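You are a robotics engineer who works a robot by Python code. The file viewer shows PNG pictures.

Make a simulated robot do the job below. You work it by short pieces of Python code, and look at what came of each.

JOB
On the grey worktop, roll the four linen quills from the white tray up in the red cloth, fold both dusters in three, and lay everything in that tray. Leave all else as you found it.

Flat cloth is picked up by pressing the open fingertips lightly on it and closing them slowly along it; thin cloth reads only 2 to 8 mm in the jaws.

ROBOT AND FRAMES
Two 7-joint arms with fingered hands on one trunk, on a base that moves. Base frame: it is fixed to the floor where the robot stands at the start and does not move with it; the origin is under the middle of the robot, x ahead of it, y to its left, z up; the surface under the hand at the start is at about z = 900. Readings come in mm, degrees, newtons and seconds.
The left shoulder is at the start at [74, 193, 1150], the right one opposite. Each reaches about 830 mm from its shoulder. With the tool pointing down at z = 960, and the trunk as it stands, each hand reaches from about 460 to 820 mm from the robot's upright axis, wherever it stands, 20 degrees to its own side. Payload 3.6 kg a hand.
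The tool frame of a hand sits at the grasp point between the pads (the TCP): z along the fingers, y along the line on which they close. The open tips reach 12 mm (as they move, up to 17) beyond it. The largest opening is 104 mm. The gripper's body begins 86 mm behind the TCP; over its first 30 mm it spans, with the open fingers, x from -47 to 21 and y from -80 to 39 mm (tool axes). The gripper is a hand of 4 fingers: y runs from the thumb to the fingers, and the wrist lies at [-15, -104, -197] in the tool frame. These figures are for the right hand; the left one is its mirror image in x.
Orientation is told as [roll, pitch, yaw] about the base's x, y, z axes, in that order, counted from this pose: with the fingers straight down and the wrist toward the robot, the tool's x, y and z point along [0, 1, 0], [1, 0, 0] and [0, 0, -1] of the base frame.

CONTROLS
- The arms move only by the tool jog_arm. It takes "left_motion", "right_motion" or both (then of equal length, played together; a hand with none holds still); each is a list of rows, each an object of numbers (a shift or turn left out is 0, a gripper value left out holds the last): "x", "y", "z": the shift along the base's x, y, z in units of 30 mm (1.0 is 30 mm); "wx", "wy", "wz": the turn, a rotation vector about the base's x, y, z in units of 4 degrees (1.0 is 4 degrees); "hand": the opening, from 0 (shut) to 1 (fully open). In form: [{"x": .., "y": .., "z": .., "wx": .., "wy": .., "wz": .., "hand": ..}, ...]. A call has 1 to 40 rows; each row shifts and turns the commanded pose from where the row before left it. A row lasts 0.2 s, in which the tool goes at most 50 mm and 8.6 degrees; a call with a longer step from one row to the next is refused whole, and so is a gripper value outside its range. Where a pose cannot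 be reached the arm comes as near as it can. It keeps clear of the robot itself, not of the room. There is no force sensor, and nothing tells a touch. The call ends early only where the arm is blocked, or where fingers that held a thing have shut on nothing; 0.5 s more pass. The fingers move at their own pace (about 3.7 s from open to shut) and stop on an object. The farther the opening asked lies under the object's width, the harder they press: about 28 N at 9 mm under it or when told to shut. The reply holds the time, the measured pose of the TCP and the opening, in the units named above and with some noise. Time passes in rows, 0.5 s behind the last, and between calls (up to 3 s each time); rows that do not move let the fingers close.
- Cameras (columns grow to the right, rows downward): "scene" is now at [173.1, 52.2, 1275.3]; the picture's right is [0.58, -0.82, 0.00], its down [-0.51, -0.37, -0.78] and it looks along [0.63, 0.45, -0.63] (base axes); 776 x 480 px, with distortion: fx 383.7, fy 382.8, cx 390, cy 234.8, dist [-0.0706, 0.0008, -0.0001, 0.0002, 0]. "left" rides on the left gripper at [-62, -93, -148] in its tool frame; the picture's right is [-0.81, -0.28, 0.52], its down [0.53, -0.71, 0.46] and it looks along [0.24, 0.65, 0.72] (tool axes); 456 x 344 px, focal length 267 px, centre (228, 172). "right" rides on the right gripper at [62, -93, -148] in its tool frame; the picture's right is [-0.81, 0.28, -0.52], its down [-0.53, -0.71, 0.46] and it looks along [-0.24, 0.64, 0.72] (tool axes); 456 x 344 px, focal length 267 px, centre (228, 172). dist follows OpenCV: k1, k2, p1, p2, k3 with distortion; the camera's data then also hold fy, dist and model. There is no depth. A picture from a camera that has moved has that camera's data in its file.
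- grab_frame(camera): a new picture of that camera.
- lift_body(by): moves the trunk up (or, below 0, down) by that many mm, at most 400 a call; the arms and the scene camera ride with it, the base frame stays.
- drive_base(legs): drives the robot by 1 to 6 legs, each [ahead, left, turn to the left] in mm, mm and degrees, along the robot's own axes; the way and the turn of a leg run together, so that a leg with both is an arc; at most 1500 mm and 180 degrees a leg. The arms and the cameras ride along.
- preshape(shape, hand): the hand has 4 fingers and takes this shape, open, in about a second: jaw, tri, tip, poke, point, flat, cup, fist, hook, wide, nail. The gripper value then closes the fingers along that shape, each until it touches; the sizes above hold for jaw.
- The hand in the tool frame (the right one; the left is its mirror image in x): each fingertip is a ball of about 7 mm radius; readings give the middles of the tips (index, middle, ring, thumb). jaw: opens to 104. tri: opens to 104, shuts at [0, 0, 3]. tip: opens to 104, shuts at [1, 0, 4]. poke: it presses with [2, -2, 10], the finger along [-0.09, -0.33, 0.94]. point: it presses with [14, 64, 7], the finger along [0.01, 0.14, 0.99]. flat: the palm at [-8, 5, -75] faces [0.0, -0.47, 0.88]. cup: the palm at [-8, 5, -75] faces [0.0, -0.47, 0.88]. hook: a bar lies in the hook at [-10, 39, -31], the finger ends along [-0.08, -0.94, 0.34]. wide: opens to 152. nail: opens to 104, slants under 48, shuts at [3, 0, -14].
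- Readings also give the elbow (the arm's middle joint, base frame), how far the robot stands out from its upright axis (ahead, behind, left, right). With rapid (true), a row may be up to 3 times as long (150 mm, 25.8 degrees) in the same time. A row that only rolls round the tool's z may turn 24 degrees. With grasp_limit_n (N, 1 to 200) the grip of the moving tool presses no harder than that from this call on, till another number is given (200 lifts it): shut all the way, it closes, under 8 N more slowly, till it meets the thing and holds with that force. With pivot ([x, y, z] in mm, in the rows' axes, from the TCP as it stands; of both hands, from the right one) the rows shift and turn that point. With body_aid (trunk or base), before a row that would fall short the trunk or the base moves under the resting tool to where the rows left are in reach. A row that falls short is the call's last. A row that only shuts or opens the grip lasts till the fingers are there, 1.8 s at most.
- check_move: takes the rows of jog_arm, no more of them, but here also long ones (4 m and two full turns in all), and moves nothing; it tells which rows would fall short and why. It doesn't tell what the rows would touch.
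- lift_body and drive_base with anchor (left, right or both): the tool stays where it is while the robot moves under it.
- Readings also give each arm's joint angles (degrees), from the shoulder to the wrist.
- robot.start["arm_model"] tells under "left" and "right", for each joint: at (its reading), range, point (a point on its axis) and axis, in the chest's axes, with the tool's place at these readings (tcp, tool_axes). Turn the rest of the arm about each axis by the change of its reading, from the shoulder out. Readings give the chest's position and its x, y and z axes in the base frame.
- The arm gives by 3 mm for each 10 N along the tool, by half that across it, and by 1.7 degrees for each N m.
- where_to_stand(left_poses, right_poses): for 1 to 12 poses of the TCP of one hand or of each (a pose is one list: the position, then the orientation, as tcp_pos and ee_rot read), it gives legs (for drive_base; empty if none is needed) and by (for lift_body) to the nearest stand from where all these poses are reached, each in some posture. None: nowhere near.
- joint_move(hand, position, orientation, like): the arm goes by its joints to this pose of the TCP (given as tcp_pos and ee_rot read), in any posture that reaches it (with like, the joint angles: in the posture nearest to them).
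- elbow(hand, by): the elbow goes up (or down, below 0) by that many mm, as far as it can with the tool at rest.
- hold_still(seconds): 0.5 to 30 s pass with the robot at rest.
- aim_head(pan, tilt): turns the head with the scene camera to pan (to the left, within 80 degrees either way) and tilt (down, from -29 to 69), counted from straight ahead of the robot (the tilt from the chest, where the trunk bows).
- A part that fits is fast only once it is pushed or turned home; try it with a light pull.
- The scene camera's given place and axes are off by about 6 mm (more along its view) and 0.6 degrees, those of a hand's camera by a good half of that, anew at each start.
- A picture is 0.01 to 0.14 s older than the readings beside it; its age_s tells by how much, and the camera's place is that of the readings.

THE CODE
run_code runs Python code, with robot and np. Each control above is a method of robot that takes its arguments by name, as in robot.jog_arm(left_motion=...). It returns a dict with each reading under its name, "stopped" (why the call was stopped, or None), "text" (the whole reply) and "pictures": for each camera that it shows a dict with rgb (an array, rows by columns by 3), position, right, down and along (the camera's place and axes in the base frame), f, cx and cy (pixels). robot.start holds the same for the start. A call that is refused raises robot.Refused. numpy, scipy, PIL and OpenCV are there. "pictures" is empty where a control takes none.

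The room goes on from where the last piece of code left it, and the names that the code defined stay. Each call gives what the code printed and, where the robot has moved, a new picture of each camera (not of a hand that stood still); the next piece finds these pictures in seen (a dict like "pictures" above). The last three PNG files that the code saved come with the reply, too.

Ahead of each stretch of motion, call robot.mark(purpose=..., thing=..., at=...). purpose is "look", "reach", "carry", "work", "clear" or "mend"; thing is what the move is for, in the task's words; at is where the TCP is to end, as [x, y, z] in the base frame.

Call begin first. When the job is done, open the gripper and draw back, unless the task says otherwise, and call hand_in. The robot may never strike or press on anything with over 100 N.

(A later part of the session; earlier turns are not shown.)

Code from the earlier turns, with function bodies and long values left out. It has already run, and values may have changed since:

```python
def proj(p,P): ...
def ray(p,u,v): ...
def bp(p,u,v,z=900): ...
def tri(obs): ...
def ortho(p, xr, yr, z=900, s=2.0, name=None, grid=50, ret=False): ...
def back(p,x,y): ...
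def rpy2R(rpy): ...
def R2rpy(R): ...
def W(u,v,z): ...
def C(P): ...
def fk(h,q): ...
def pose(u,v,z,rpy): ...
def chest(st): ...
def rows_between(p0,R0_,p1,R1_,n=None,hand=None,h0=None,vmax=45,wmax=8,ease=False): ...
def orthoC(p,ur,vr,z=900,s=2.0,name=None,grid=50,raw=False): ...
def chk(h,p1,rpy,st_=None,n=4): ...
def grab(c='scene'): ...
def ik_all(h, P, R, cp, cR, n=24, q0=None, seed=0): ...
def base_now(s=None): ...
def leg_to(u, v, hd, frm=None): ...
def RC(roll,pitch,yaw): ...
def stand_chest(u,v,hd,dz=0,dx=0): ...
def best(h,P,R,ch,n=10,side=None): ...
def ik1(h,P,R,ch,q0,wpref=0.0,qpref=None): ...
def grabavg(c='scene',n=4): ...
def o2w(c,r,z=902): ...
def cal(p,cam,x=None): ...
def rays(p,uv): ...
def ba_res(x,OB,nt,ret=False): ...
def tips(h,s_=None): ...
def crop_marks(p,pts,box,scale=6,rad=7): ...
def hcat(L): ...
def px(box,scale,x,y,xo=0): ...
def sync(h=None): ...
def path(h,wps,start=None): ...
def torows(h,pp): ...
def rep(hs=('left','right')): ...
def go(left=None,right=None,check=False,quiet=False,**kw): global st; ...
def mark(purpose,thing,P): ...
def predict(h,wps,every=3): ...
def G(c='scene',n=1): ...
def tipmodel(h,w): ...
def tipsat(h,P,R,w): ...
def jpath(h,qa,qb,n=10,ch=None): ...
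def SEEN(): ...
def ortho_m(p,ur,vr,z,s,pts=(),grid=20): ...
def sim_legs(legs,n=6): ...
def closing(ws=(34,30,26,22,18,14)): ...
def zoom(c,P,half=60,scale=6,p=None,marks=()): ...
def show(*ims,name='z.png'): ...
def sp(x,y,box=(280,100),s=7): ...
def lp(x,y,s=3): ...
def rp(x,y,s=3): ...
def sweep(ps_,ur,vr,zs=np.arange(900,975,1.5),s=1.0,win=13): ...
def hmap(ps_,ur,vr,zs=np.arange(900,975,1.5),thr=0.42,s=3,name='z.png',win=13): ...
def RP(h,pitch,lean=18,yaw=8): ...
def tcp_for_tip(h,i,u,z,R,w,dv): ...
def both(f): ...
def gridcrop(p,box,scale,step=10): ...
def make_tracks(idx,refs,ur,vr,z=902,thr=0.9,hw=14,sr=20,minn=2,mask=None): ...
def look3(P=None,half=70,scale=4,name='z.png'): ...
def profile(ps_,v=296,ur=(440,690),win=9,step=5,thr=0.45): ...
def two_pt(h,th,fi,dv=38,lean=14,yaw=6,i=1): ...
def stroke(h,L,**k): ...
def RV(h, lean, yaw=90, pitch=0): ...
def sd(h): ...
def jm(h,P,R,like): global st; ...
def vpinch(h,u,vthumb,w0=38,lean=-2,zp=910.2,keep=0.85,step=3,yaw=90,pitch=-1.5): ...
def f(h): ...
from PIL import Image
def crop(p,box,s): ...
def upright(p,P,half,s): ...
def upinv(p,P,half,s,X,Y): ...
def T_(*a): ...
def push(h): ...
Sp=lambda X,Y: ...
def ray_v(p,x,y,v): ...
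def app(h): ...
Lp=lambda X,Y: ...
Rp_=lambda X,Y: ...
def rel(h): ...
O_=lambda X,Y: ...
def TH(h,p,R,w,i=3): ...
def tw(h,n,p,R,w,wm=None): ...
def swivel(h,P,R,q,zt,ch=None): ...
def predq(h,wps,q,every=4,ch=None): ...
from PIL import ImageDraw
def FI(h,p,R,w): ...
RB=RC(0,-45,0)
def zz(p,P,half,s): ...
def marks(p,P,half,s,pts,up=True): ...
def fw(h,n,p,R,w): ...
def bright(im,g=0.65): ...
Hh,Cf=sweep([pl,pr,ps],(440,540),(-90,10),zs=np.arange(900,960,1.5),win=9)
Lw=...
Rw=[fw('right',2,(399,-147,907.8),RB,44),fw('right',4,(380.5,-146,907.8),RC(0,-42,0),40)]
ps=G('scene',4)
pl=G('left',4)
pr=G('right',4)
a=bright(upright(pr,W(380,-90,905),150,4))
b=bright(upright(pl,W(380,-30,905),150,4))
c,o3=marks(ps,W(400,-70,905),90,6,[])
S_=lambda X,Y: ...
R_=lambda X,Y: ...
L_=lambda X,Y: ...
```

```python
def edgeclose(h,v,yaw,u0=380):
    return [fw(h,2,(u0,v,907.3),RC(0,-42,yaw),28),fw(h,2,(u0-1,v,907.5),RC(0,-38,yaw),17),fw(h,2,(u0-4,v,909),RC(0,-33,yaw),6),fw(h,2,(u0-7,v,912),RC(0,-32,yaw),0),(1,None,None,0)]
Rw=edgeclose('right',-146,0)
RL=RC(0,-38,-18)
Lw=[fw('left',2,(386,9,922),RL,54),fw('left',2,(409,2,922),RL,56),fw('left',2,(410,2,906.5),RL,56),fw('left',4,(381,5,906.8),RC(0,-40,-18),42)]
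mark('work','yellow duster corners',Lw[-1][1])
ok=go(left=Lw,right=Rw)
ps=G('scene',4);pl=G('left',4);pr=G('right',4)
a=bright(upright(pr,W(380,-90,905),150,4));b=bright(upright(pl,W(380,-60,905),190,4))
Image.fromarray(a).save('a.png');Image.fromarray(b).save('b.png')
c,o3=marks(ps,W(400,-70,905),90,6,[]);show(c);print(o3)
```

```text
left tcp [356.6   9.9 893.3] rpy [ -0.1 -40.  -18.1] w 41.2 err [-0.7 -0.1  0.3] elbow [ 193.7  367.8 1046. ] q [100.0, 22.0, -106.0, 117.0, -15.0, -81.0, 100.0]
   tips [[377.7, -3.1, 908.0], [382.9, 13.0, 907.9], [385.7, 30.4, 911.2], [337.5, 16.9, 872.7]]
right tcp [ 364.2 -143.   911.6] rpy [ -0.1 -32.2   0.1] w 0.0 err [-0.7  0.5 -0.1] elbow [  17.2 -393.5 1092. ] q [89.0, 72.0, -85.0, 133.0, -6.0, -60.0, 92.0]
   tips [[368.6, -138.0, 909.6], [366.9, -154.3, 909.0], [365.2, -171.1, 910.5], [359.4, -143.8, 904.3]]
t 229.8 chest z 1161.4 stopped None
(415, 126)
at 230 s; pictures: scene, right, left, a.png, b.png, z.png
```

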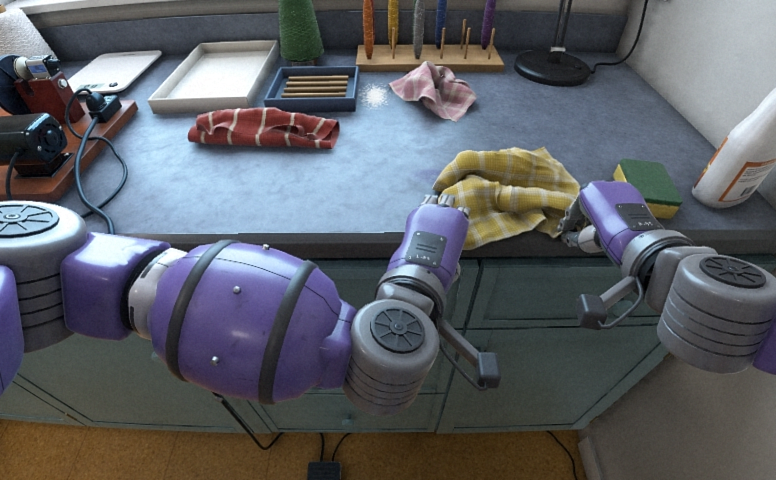

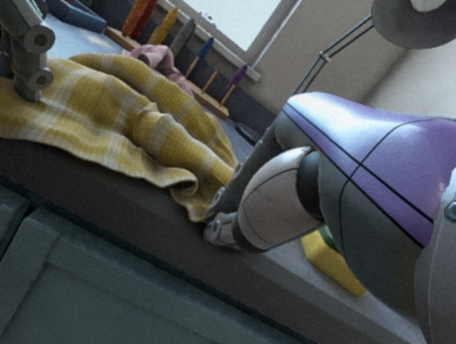

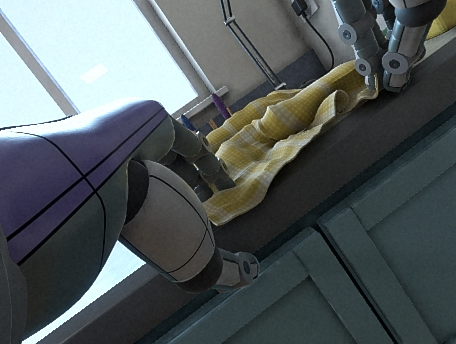

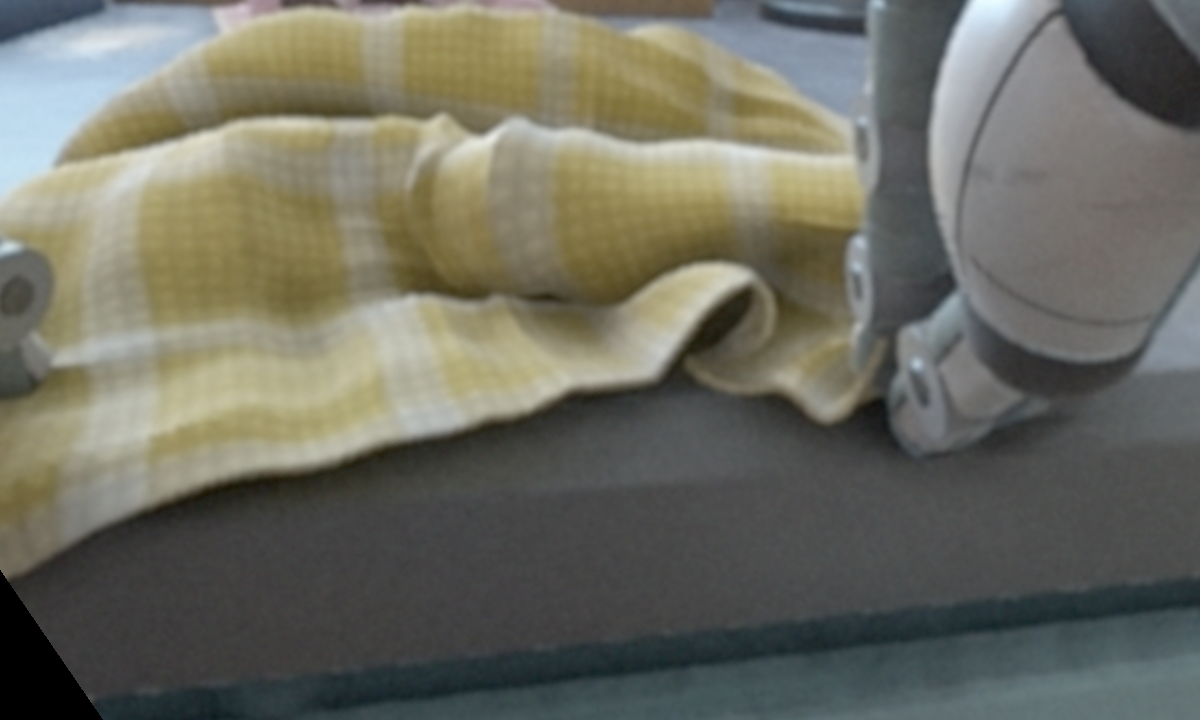

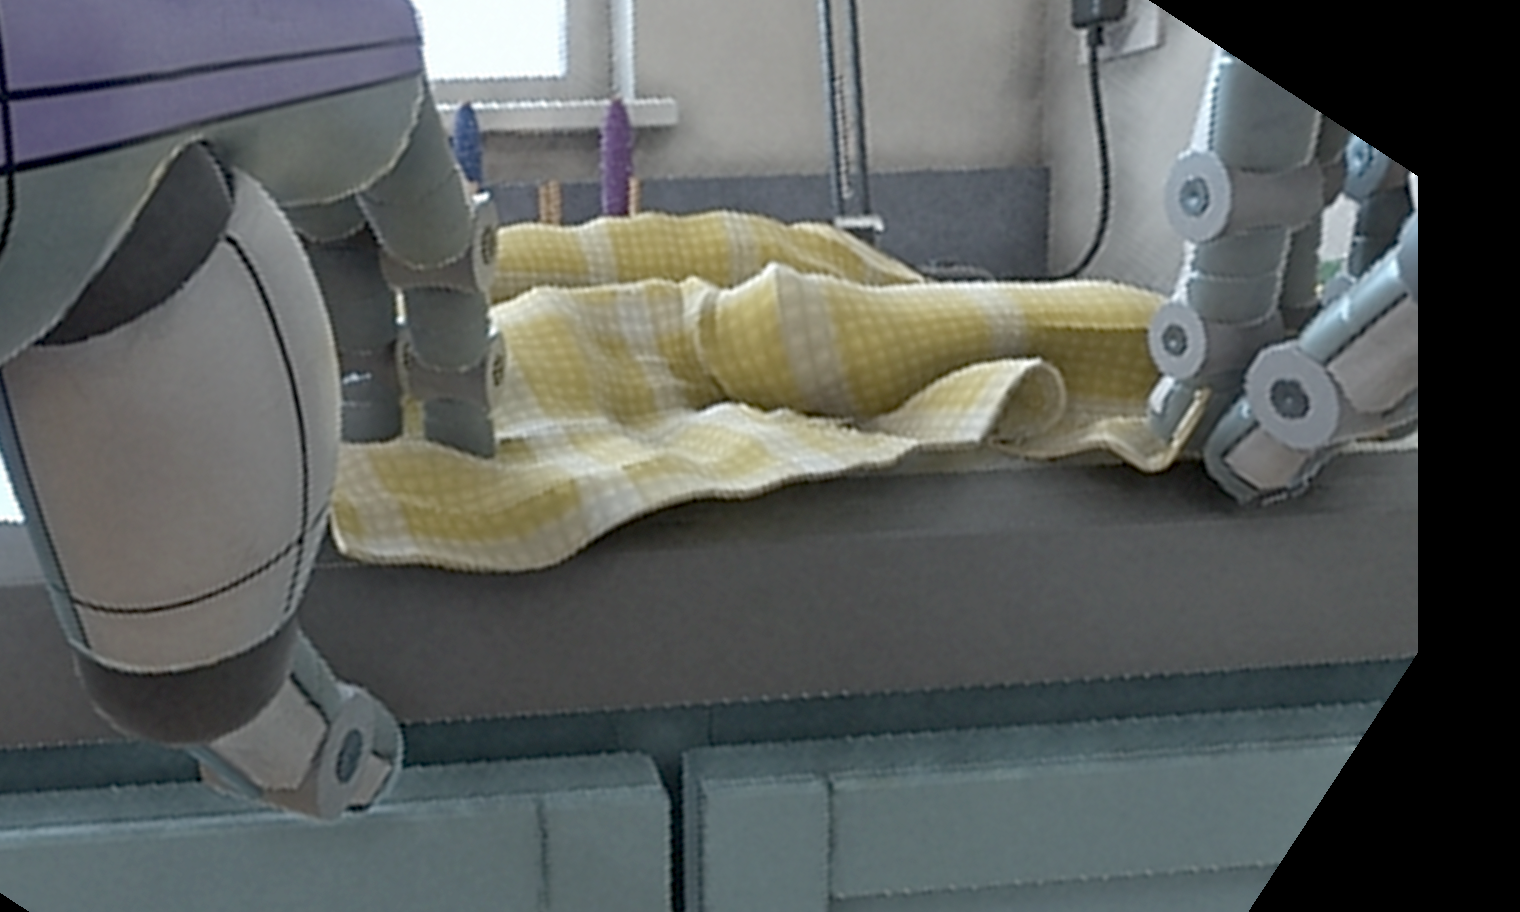

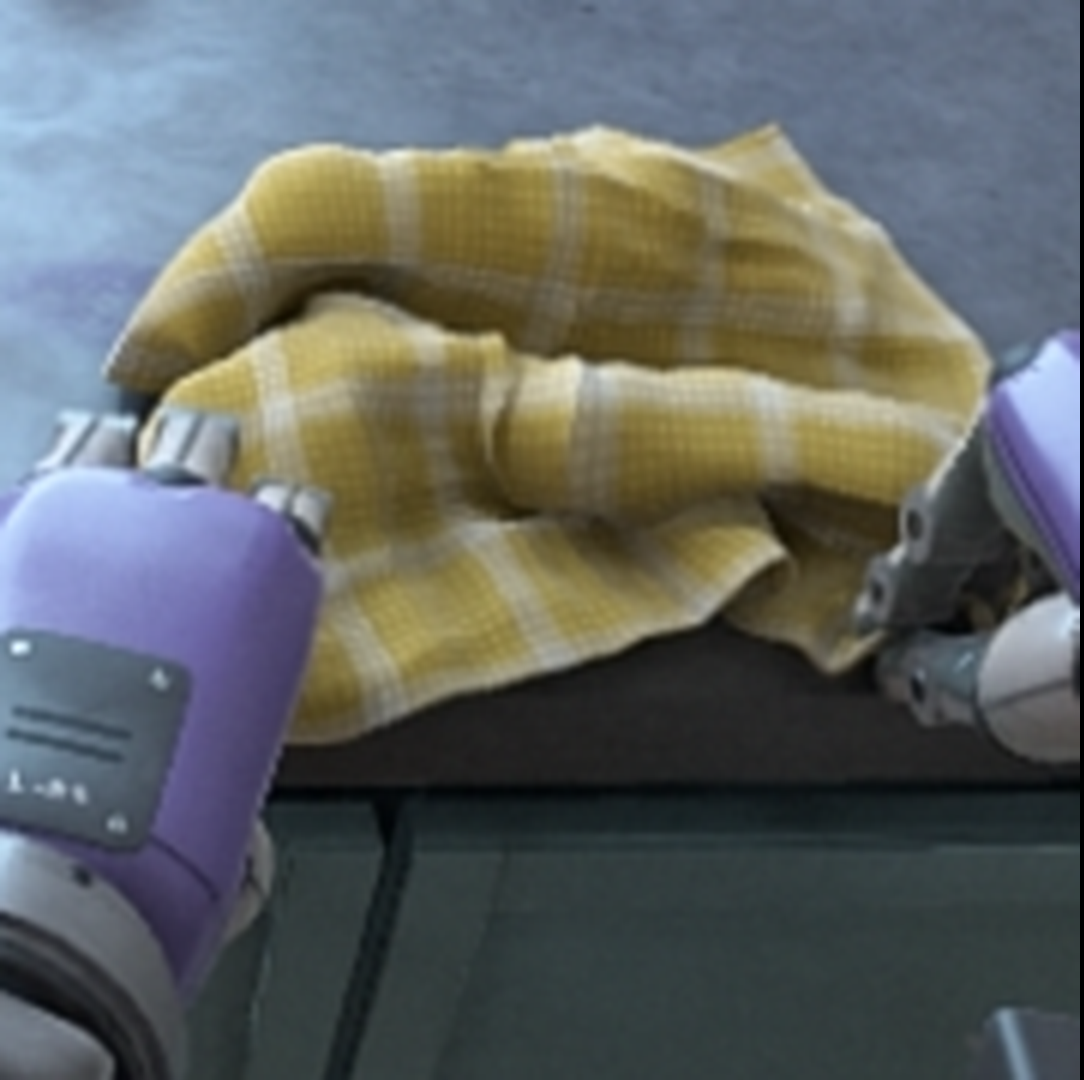

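```python
Lw=edgeclose('left',5,-18,u0=380.5)
Lw+=[fw('left',3,(372,22,945),RC(0,-32,-18),0)]
Rw=[(9,None,None,0),fw('right',3,(372,-146,945),RC(0,-32,0),0)]
mark('work','yellow duster',Lw[-1][1])
ok=go(left=Lw,right=Rw)
ps=G('scene',4);pl=G('left',4);pr=G('right',4)
a=bright(upright(pr,W(380,-90,935),170,4));b=bright(upright(pl,W(380,-60,935),190,4))
Image.fromarray(a).save('a.png');Image.fromarray(b).save('b.png')
```

```text
left tcp [363.1  22.  944.6] rpy [ -0.1 -32.1 -18.2] w 0.0 err [-0.5 -0.1 -0.1] elbow [ 201.9  383.5 1094. ] q [109.0, 24.0, -99.0, 122.0, 5.0, -79.0, 92.0]
   tips [[366.9, 17.1, 943.0], [368.3, 32.7, 942.3], [371.1, 48.5, 943.0], [361.2, 26.9, 939.3]]
right tcp [ 363.7 -143.3  944. ] rpy [ -0.1 -32.2   0.1] w 0.0 err [-0.2  0.2 -0.7] elbow [  14.5 -397.1 1104. ] q [92.0, 74.0, -83.0, 136.0, 1.0, -61.0, 88.0]
   tips [[368.1, -138.3, 942.0], [366.4, -154.6, 941.4], [364.7, -171.4, 942.9], [358.9, -144.2, 936.7]]
t 233.2 chest z 1161.7 stopped None
at 233 s; pictures: scene, right, left, a.png, b.png
```

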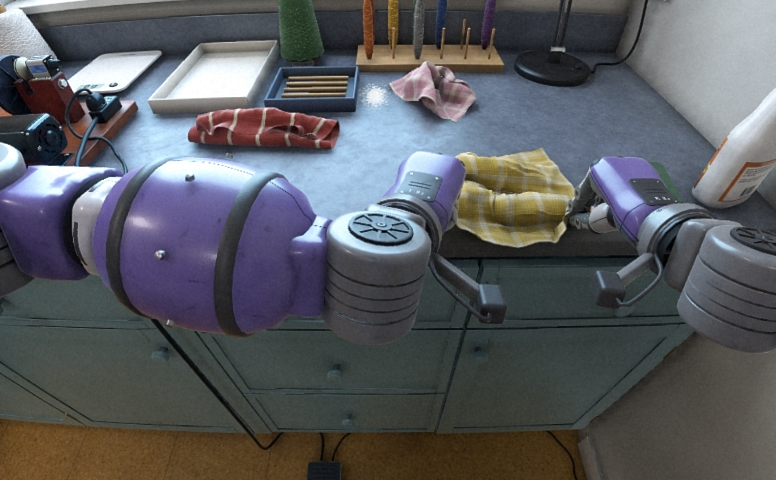

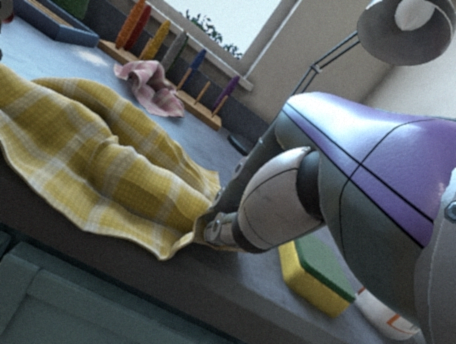

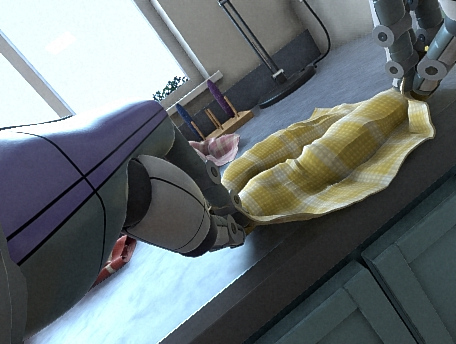

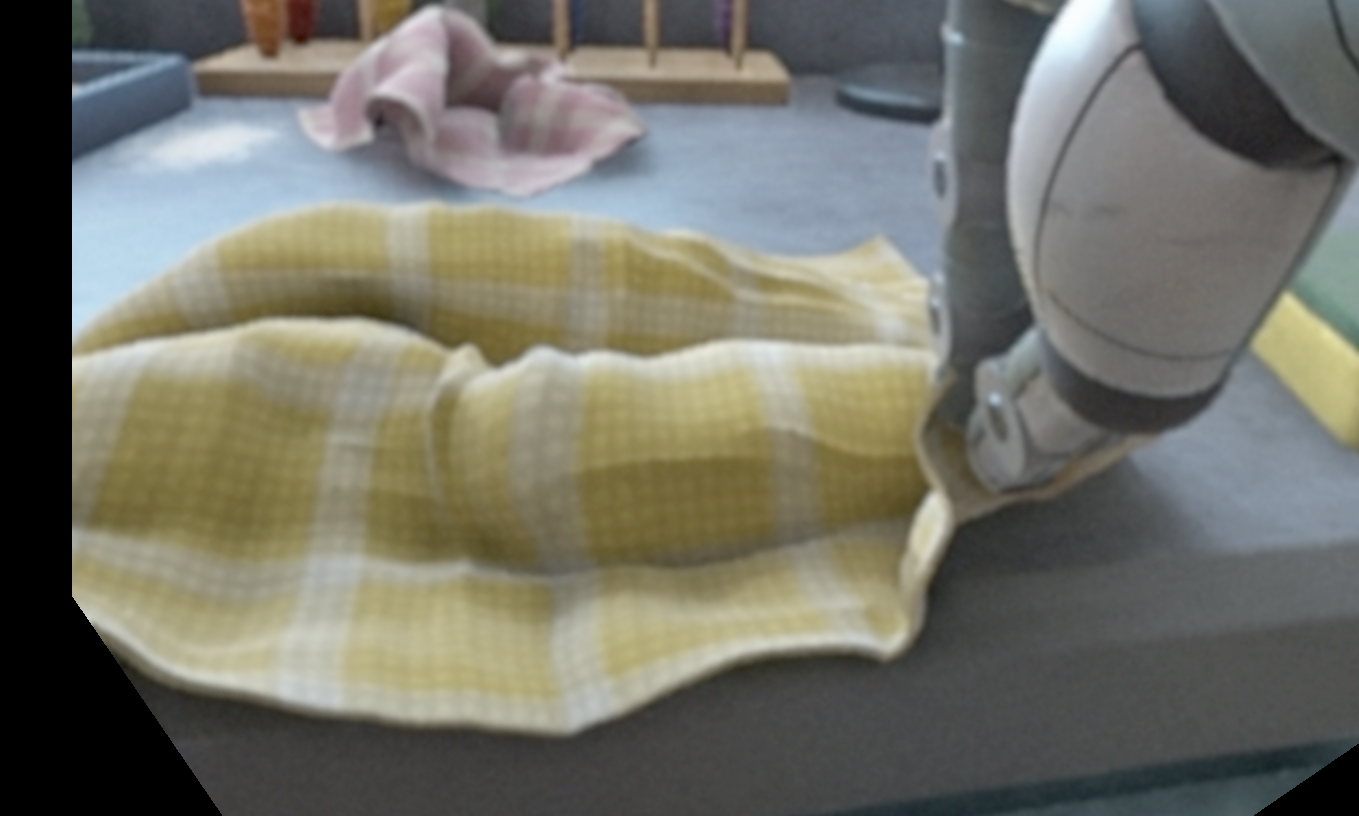

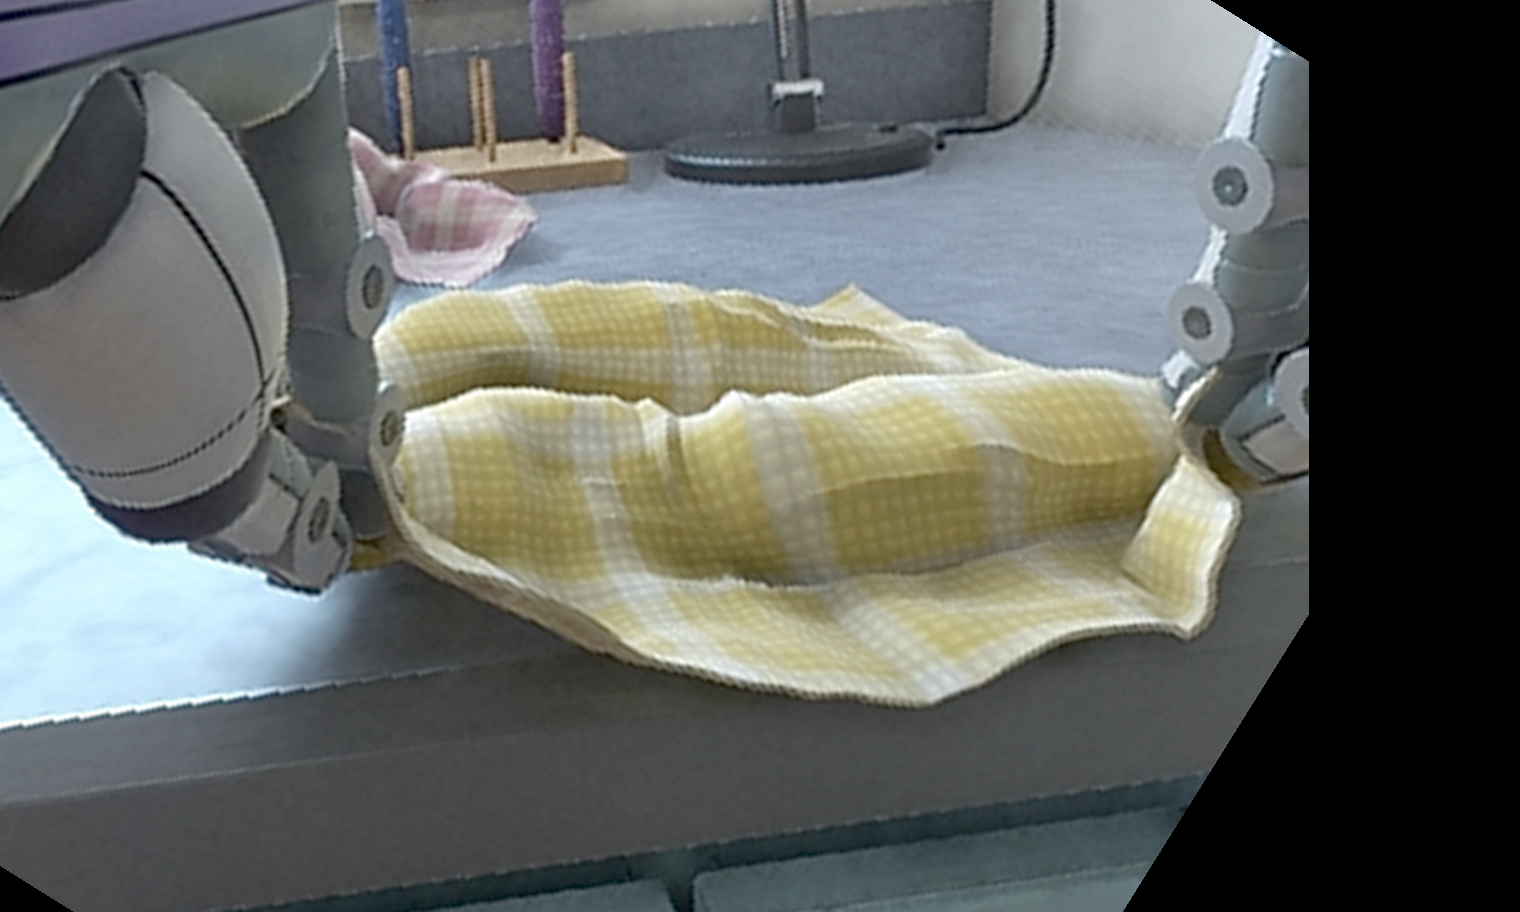

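```python
VD=72
def hold(h,n,u,z,half,pitch,yaw,vc=None,roll=0):
    s=1 if h=='left' else -1;vc=VD if vc is None else vc
    return (n,W(u,vc+s*half,z),RC(-s*roll,pitch,-s*yaw),0)
def up(h): return [hold(h,5,385,1040,94,-38,14,vc=-25),hold(h,8,385,1185,98,-52,22)]
for h in ('left','right'): predict(h,up(h),4)
mark('work','yellow duster',up('left')[-1][1])
ok=go(left=up('left'),right=up('right'))
```

```text
0 [369.6  30.5 964. ] [111.0, 26.0, -98.0, 123.0, 6.0, -80.0, 92.0] 0.0 elb [ 201.7  389.9 1103.7] wr [ 187.3  102.5 1071.9]
4 [ 385.   69. 1040.] [117.0, 32.0, -92.0, 128.0, 11.0, -82.0, 89.0] 0.0 elb [ 191.2  422.2 1139.5] wr [ 190.9  132.8 1131.1]
8 [ 385.   115.5 1113.6] [122.0, 46.0, -87.0, 134.0, 14.0, -71.0, 85.0] 0.0 elb [ 150.8  482.8 1164.3] wr [ 186.8  195.9 1179.1]
12 [ 385.  170. 1185.] [126.0, 60.0, -81.0, 135.0, 20.0, -55.0, 80.0] 0.0 elb [  91.7  535.6 1177.9] wr [ 186.9  266.2 1224.1]
end [126.0, 60.0, -81.0, 135.0, 20.0, -55.0, 80.0] [  91.7  535.6 1177.9] [ 186.9  266.2 1224.1]
0 [ 369.9 -140.5  964. ] [95.0, 75.0, -82.0, 136.0, 4.0, -57.0, 85.0] 0.0 elb [  10.2 -399.7 1111.5] wr [ 175.4 -165.3 1071.8]
4 [ 385. -119. 1040.] [105.0, 78.0, -79.0, 134.0, 18.0, -44.0, 74.0] 0.0 elb [   4.  -403.9 1133.7] wr [ 190.9 -182.9 1131. ]
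8 [ 385.   -81.6 1113.6] [112.0, 74.0, -76.0, 135.0, 22.0, -45.0, 73.0] 0.0 elb [  22.6 -398.  1145. ] wr [ 186.9 -162.1 1179. ]
12 [ 385.  -26. 1185.] [120.0, 66.0, -74.0, 135.0, 23.0, -50.0, 74.0] 0.0 elb [  66.1 -377.6 1160.7] wr [ 186.9 -122.3 1224. ]
end [120.0, 66.0, -74.0, 135.0, 23.0, -50.0, 74.0] [  66.1 -377.6 1160.7] [ 186.9 -122.3 1224. ]
left tcp [ 384.1  169.6 1184.8] rpy [  0.4 -52.  -22.3] w 0.0 err [-0.9 -0.4 -0.2] elbow [  89.9  535.7 1182. ] q [128.0, 60.0, -83.0, 135.0, 19.0, -55.0, 80.0]
   tips [[383.3, 159.6, 1183.4], [391.4, 180.2, 1182.3], [394.4, 195.3, 1183.2], [383.0, 169.4, 1177.9]]
right tcp [ 384.5  -25.9 1184.5] rpy [ -0.3 -52.1  22.1] w 0.0 err [-0.5  0.1 -0.5] elbow [  68.5 -376.  1151. ] q [115.0, 65.0, -69.0, 135.0, 24.0, -51.0, 72.0]
   tips [[386.6, -19.6, 1183.0], [391.9, -35.2, 1183.0], [396.2, -51.5, 1183.8], [383.4, -27.5, 1175.3]]
t 236.6 chest z 1162.3 stopped None
at 237 s; pictures: scene, right, left
```

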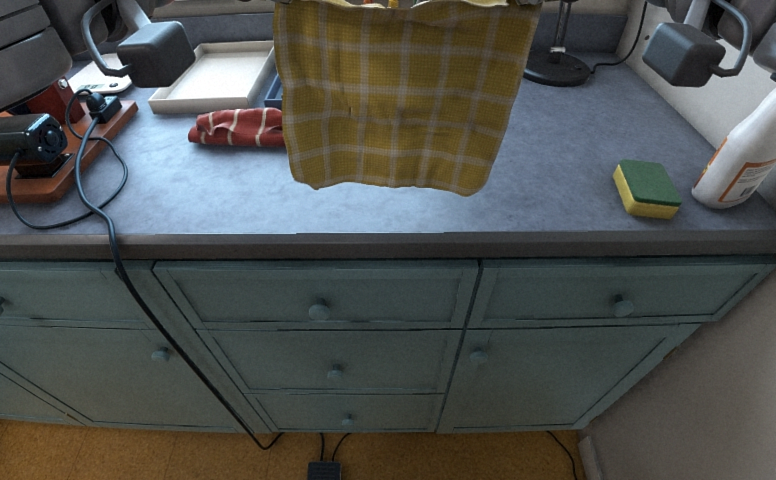

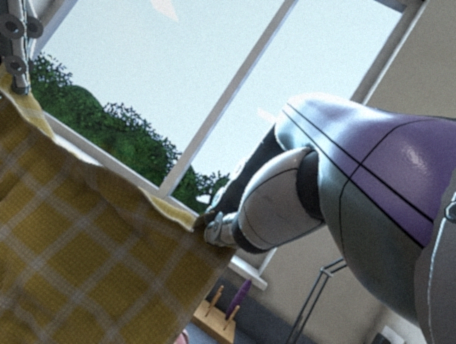

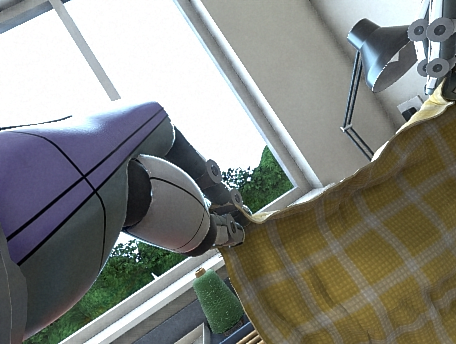

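```python
ps=G('scene',5);pl=G('left',4);pr=G('right',4)
def plane_u(p,u0,vr,zr,s=3):
    vv,zz_=np.meshgrid(np.arange(vr[1],vr[0],-1/s),np.arange(zr[1],zr[0],-1/s))
    P=W(u0,0,0)[None,None,:]+vv[...,None]*(W(0,1,0)-W(0,0,0))+zz_[...,None]*np.array([0,0,1.])
    xy=np.array([proj(p,q) for q in P[::9,::9].reshape(-1,3)]).reshape(*P[::9,::9].shape[:2],2).astype(np.float32)
    import cv2
    H,Wd=P.shape[:2];gy,gx=np.mgrid[0:H,0:Wd].astype(np.float32)/9
    mx=cv2.remap(xy[...,0].copy(),gx,gy,cv2.INTER_LINEAR,borderMode=cv2.BORDER_REPLICATE);my=cv2.remap(xy[...,1].copy(),gx,gy,cv2.INTER_LINEAR,borderMode=cv2.BORDER_REPLICATE)
    im=Image.fromarray(bright(cv2.remap(p['rgb'],mx,my,cv2.INTER_CUBIC)));d_=ImageDraw.Draw(im)
    for v in range(int(vr[0]//50+1)*50,vr[1],50): d_.line(((vr[1]-v)*s,0,(vr[1]-v)*s,12),fill=(255,0,0));d_.text(((vr[1]-v)*s+2,12),str(v),fill=(255,0,0))
    for z in range(int(zr[0]//50+1)*50,zr[1],50): d_.line((0,(zr[1]-z)*s,12,(zr[1]-z)*s),fill=(255,0,0));d_.text((14,(zr[1]-z)*s),str(z),fill=(255,0,0))
    return np.array(im)
show(*[plane_u(p,392,(-80,220),(920,1220),2) for p in (pl,ps,pr)])
crop(ps,(260,0,560,210),5).save('a.png')
```

```text
at 239 s; pictures: z.png, a.png
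```

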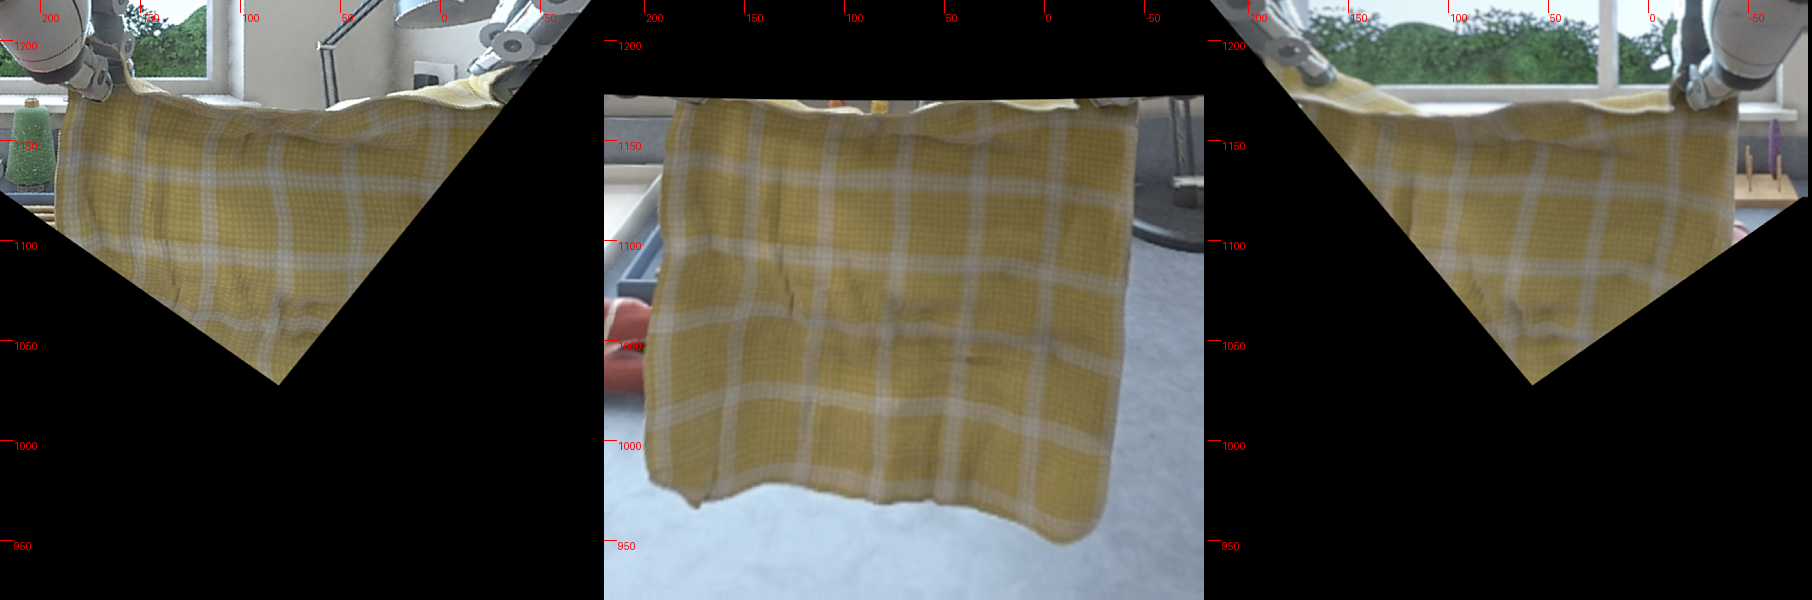

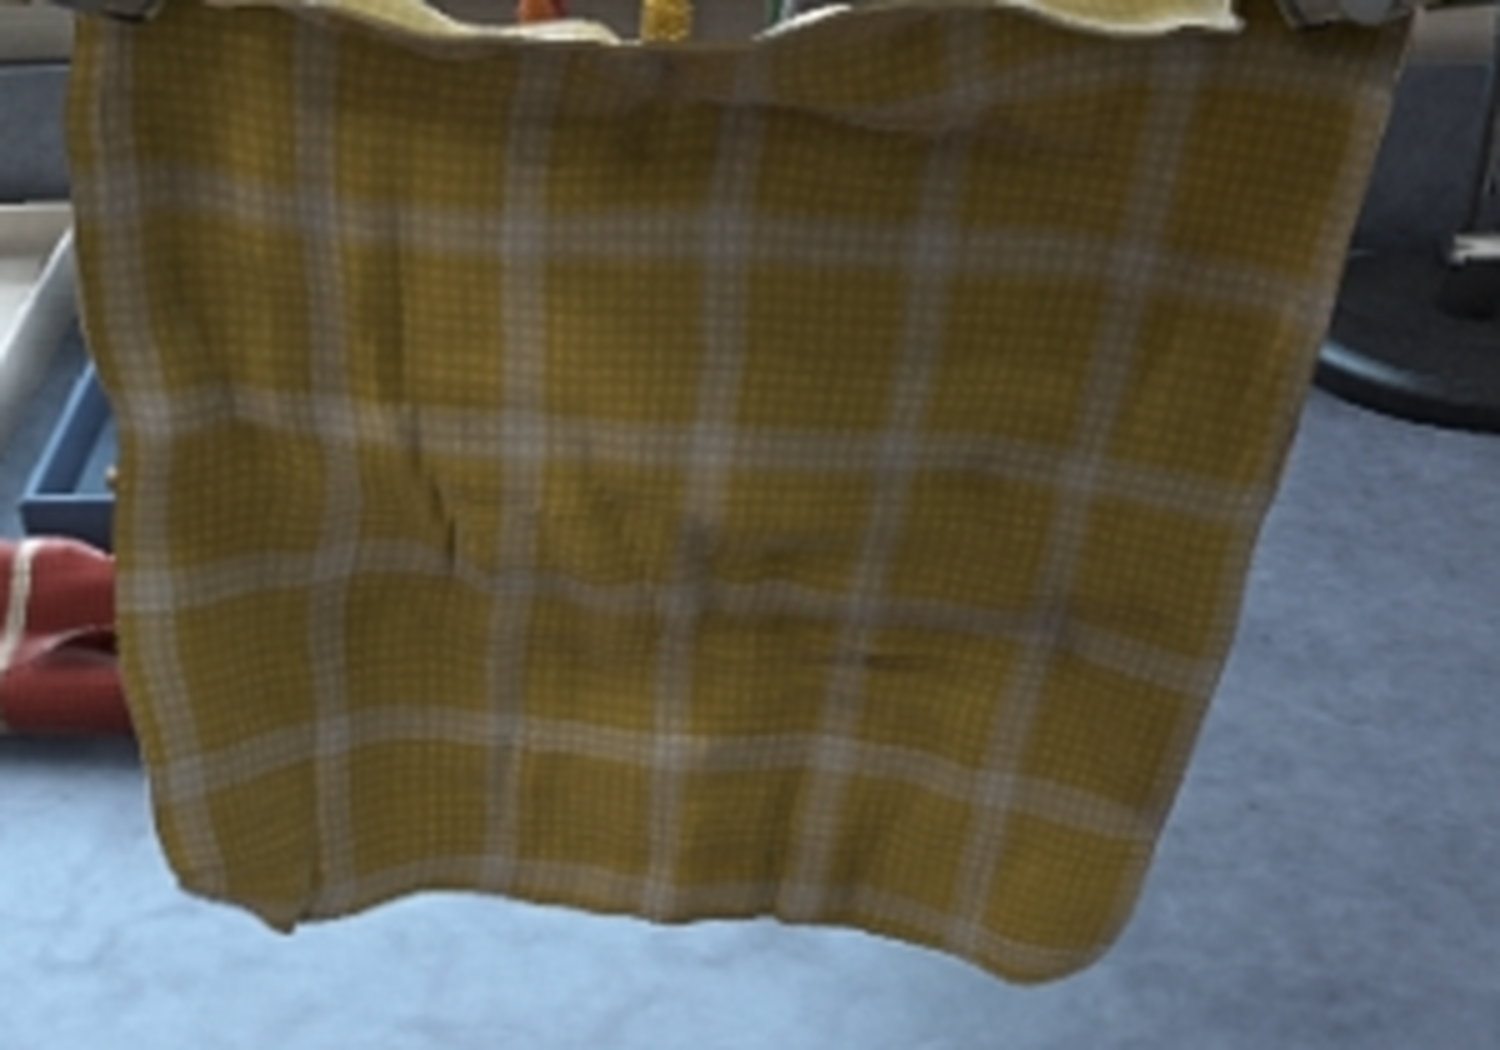

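```python
def lay(h): return [hold(h,3,345,1150,101,-45,20),hold(h,5,338,1025,102,-32,18),hold(h,4,400,995,102,-22,16),hold(h,6,495,975,102,-18,14)]
for h in ('left','right'): predict(h,lay(h),4)
mark('work','yellow duster',lay('left')[-1][1])
ok=go(left=lay('left'),right=lay('right'))
ps=G('scene',4);pl=G('left',4);pr=G('right',4)
c,o3=marks(ps,W(420,72,920),130,4,[]);show(c);print(o3)
```

```text
0 [ 367.3  171.3 1176.4] [129.0, 61.0, -83.0, 139.0, 22.0, -58.0, 80.0] 0.0 elb [  85.9  538.6 1184.2] wr [ 169.7  264.5 1224.5]
4 [ 340.6  173.6 1100.3] [119.0, 61.0, -81.0, 144.0, 24.0, -67.0, 78.0] 0.1 elb [  90.5  537.4 1156. ] wr [ 150.6  255.7 1185.1]
8 [ 344.8  174.  1014.8] [112.0, 57.0, -86.0, 140.0, 22.0, -68.0, 78.0] 0.0 elb [ 103.7  526.6 1128.9] wr [ 169.9  244.8 1135.1]
12 [415.7 174.  990.3] [114.0, 49.0, -86.0, 121.0, 34.0, -62.0, 69.0] 0.0 elb [ 136.7  497.3 1131.8] wr [ 257.   234.  1136.1]
16 [479.  174.  976.4] [114.0, 42.0, -87.0, 104.0, 39.0, -56.0, 62.0] 0.0 elb [ 162.2  467.5 1131.4] wr [ 325.7  228.6 1129.9]
end [115.0, 40.0, -88.0, 99.0, 41.0, -54.0, 60.0] [ 168.8  458.4 1132.4] [ 343.1  227.2 1130.4]
0 [ 367.3  -27.3 1176.4] [116.0, 66.0, -69.0, 138.0, 26.0, -54.0, 72.0] 0.0 elb [  62.3 -380.3 1154.8] wr [ 169.8 -120.6 1224.3]
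4 [ 340.6  -29.6 1100.3] [135.0, 68.0, -99.0, 144.0, 23.0, -57.0, 83.0] 0.8 elb [  51.5 -383.8 1187.3] wr [ 151.5 -112.1 1185.3]
8 [ 344.8  -30.  1014.8] [136.0, 62.0, -113.0, 140.0, 20.0, -58.0, 88.0] 0.0 elb [  76.4 -369.5 1189.4] wr [ 170. -101. 1135.]
12 [415.7 -30.  990.3] [137.0, 52.0, -114.0, 121.0, 34.0, -50.0, 81.0] 0.0 elb [ 118.6 -335.2 1204. ] wr [ 257.   -90.2 1136. ]
16 [479.  -30.  976.4] [135.0, 44.0, -115.0, 104.0, 41.0, -42.0, 76.0] 0.0 elb [ 150.1 -301.8 1206.4] wr [ 325.7  -84.8 1129.7]
end [135.0, 41.0, -115.0, 100.0, 44.0, -40.0, 73.0] [ 157.7 -291.8 1207.6] [ 343.1  -83.4 1130.2]
left tcp [494.2 173.7 974.9] rpy [  0.2 -18.  -14.2] w 0.0 err [-0.8 -0.3 -0.1] elbow [ 170.5  457.9 1158. ] q [121.0, 40.0, -96.0, 99.0, 42.0, -51.0, 65.0]
   tips [[495.6, 163.7, 971.4], [499.3, 185.0, 971.8], [500.0, 200.8, 973.6], [491.2, 176.1, 971.6]]
right tcp [494.7 -29.5 974.8] rpy [  0.3 -17.7  13.9] w 0.0 err [-0.3  0.5 -0.2] elbow [ 153.2 -301.8 1121. ] q [111.0, 44.0, -83.0, 99.0, 43.0, -54.0, 54.0]
   tips [[496.1, -23.9, 971.2], [499.3, -40.0, 971.6], [502.1, -56.6, 973.3], [488.5, -31.5, 969.0]]
t 243.3 chest z 1163.2 stopped None
(269, 69)
at 244 s; pictures: scene, right, left, z.png
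```

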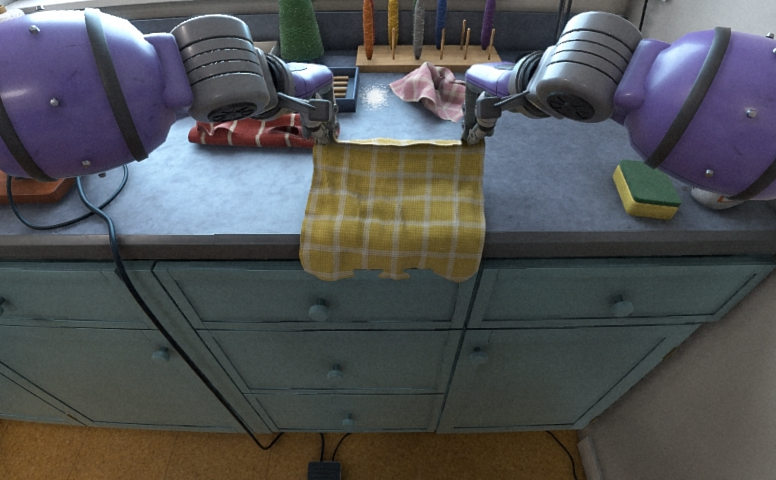

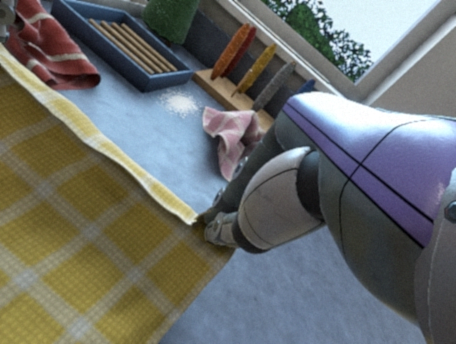

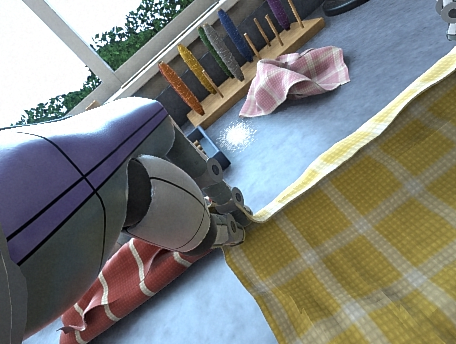

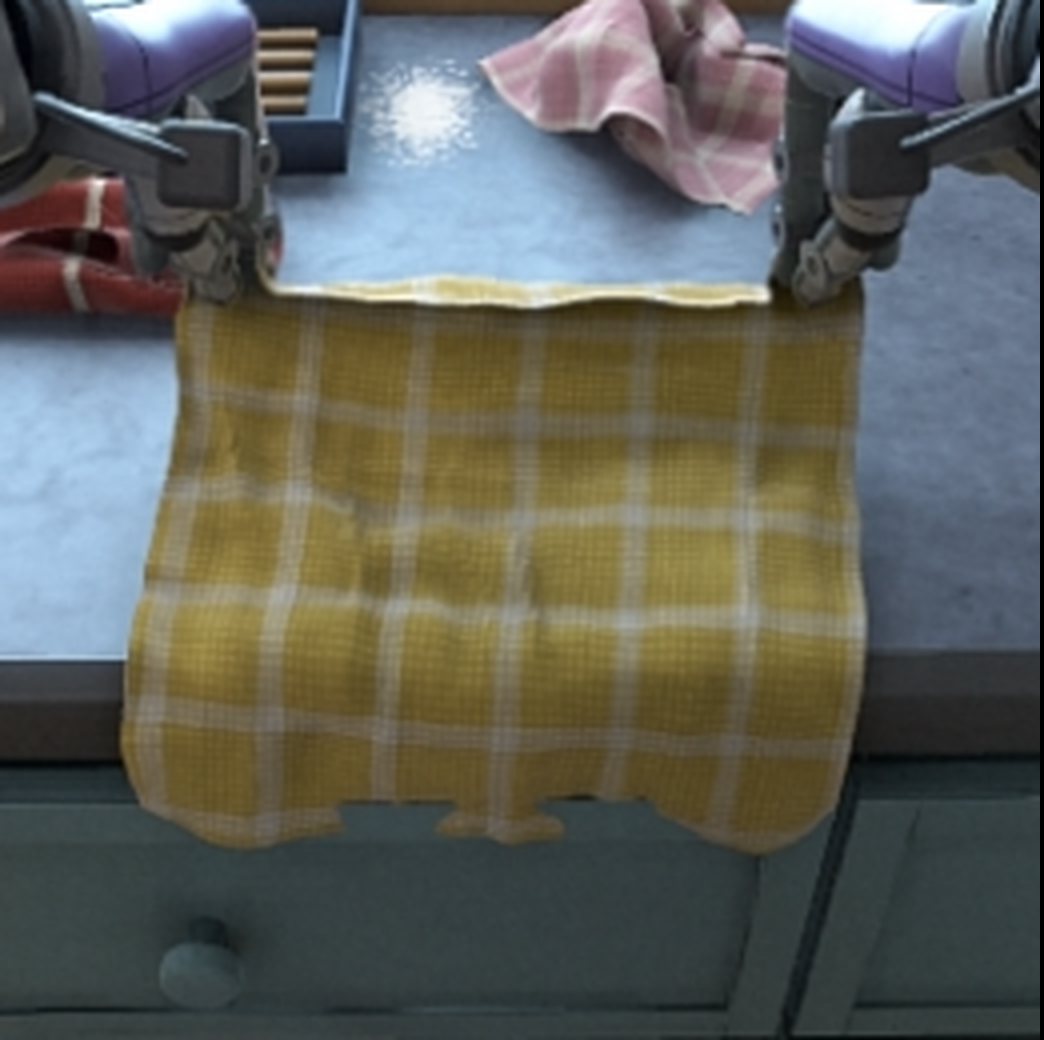

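```python
upright(pl,W(485,90,960),130,5).save('a.png');upright(pr,W(485,60,960),130,5).save('b.png')
S_=lambda X,Y:(ps,269+X/4-0.5,69+Y/4-0.5)
for nm,q in (('s4 L',(160,590)),('s4 M',(512,612)),('s4 R',(850,628)),('s3 L',(180,490)),('s3 M',(520,518)),('s3 R',(845,525))):
    print(nm,np.round(C(bp(ps,*S_(*q)[1:],905)),1))
profile([pl,pr,ps],v=72,ur=(400,520))
```

```text
s4 L [404.6 195.6 905. ]
s4 M [392.6  76.6 905. ]
s4 R [384.  -34.9 905. ]
s3 L [457.3 195.7 905. ]
s3 M [440.3  72.8 905. ]
s3 R [435.6 -42.1 905. ]
[(455, 24), (460, 28), (465, 36), (470, 37), (475, 42), (480, 42), (485, 43)]
at 244 s; pictures: a.png, b.png
```

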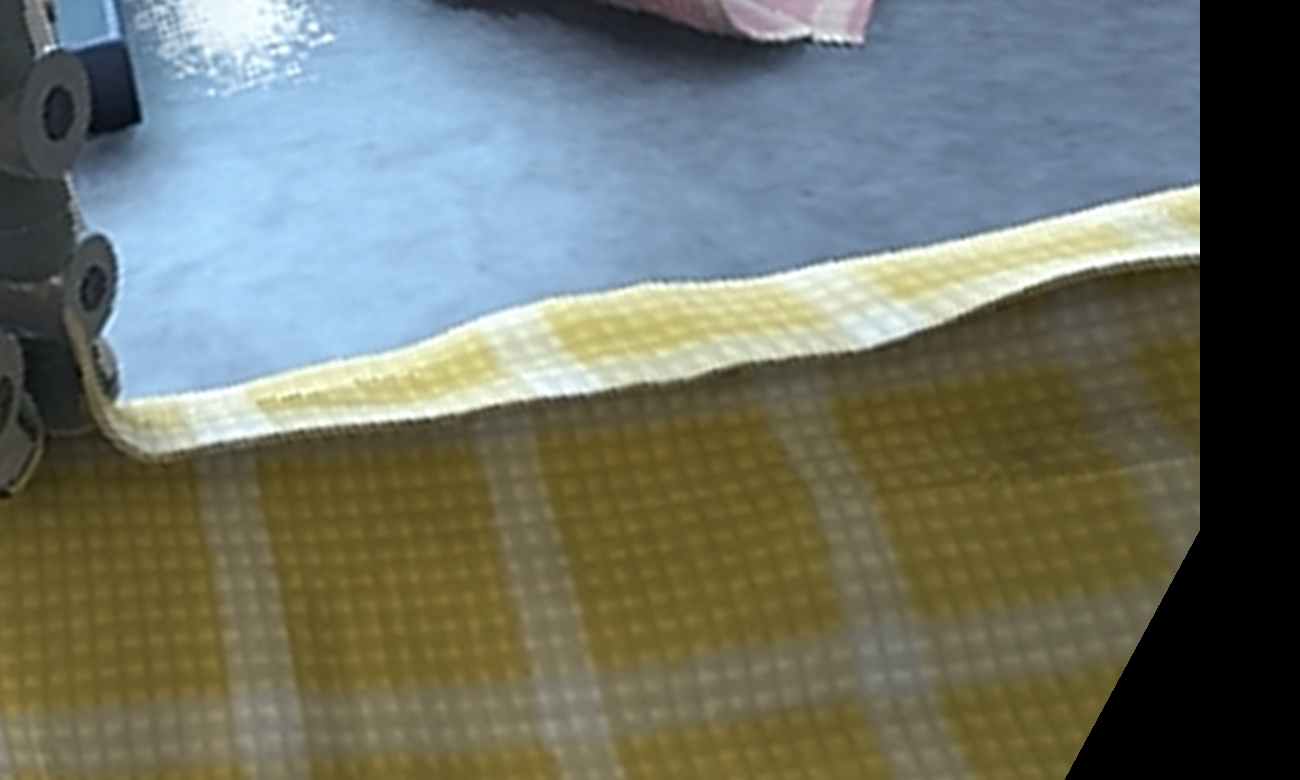

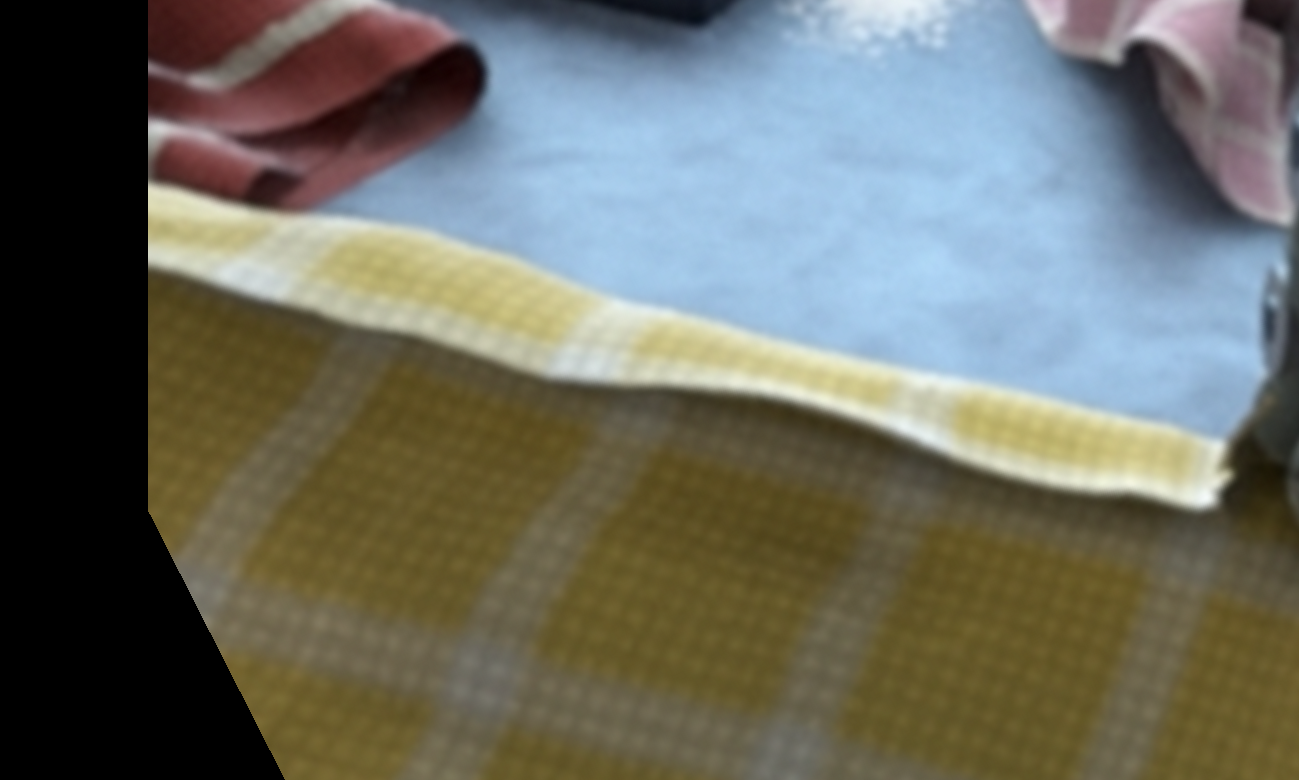

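```python
L_=lambda X,Y:(pl,*upinv(pl,W(485,90,960),130,5,X-2.5,Y-2.5))
R_=lambda X,Y:(pr,*upinv(pr,W(485,60,960),130,5,X-2.5,Y-2.5))
print('hem edge mid',T_(L_(880,345),R_(585,380),S_(530,306)))
print('hem top mid',T_(L_(825,265),R_(622,305)))
print('s1 mid',T_(L_(790,385),R_(630,420)))
print('s2 mid',T_(L_(880,657),R_(490,680),S_(528,422)))
print('hem edge s-L',T_(L_(562,395),R_(245,290)))
print('s2 L',T_(L_(565,715),R_(205,595),S_(416,415)))
print('s2 R',T_(R_(790,755),S_(640,427)))
```

```text
hem edge mid (array([477.9,  66.5, 967.3]), array([[-2.1,  1.4],
       [-1.4, -2.9],
       [ 2.1,  0.7]]))
hem top mid (array([489. ,  65.7, 970.7]), array([[ 0.9,  0.9],
       [ 0.9, -0.9]]))
s1 mid (array([493.1,  66.9, 947.4]), array([[ 0.8,  0.8],
       [ 0.8, -0.8]]))
s2 mid (array([462.8,  69.9, 929.1]), array([[ 0.9, -0.2],
       [ 1.1, -1.7],
       [-0. ,  0.7]]))
hem edge s-L (array([476.1, 104.7, 970.3]), array([[ 0.7,  0.7],
       [ 0.7, -0.6]]))
s2 L (array([465.7, 109.3, 928.5]), array([[-0.7, -2.6],
       [-0.4, -2.2],
       [ 0.1,  1.7]]))
s2 R (array([460. ,  30.3, 929.8]), array([[-0. , -0.2],
       [ 0.1,  0.1]]))
at 244 s; pictures: none, as the robot has not moved
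```

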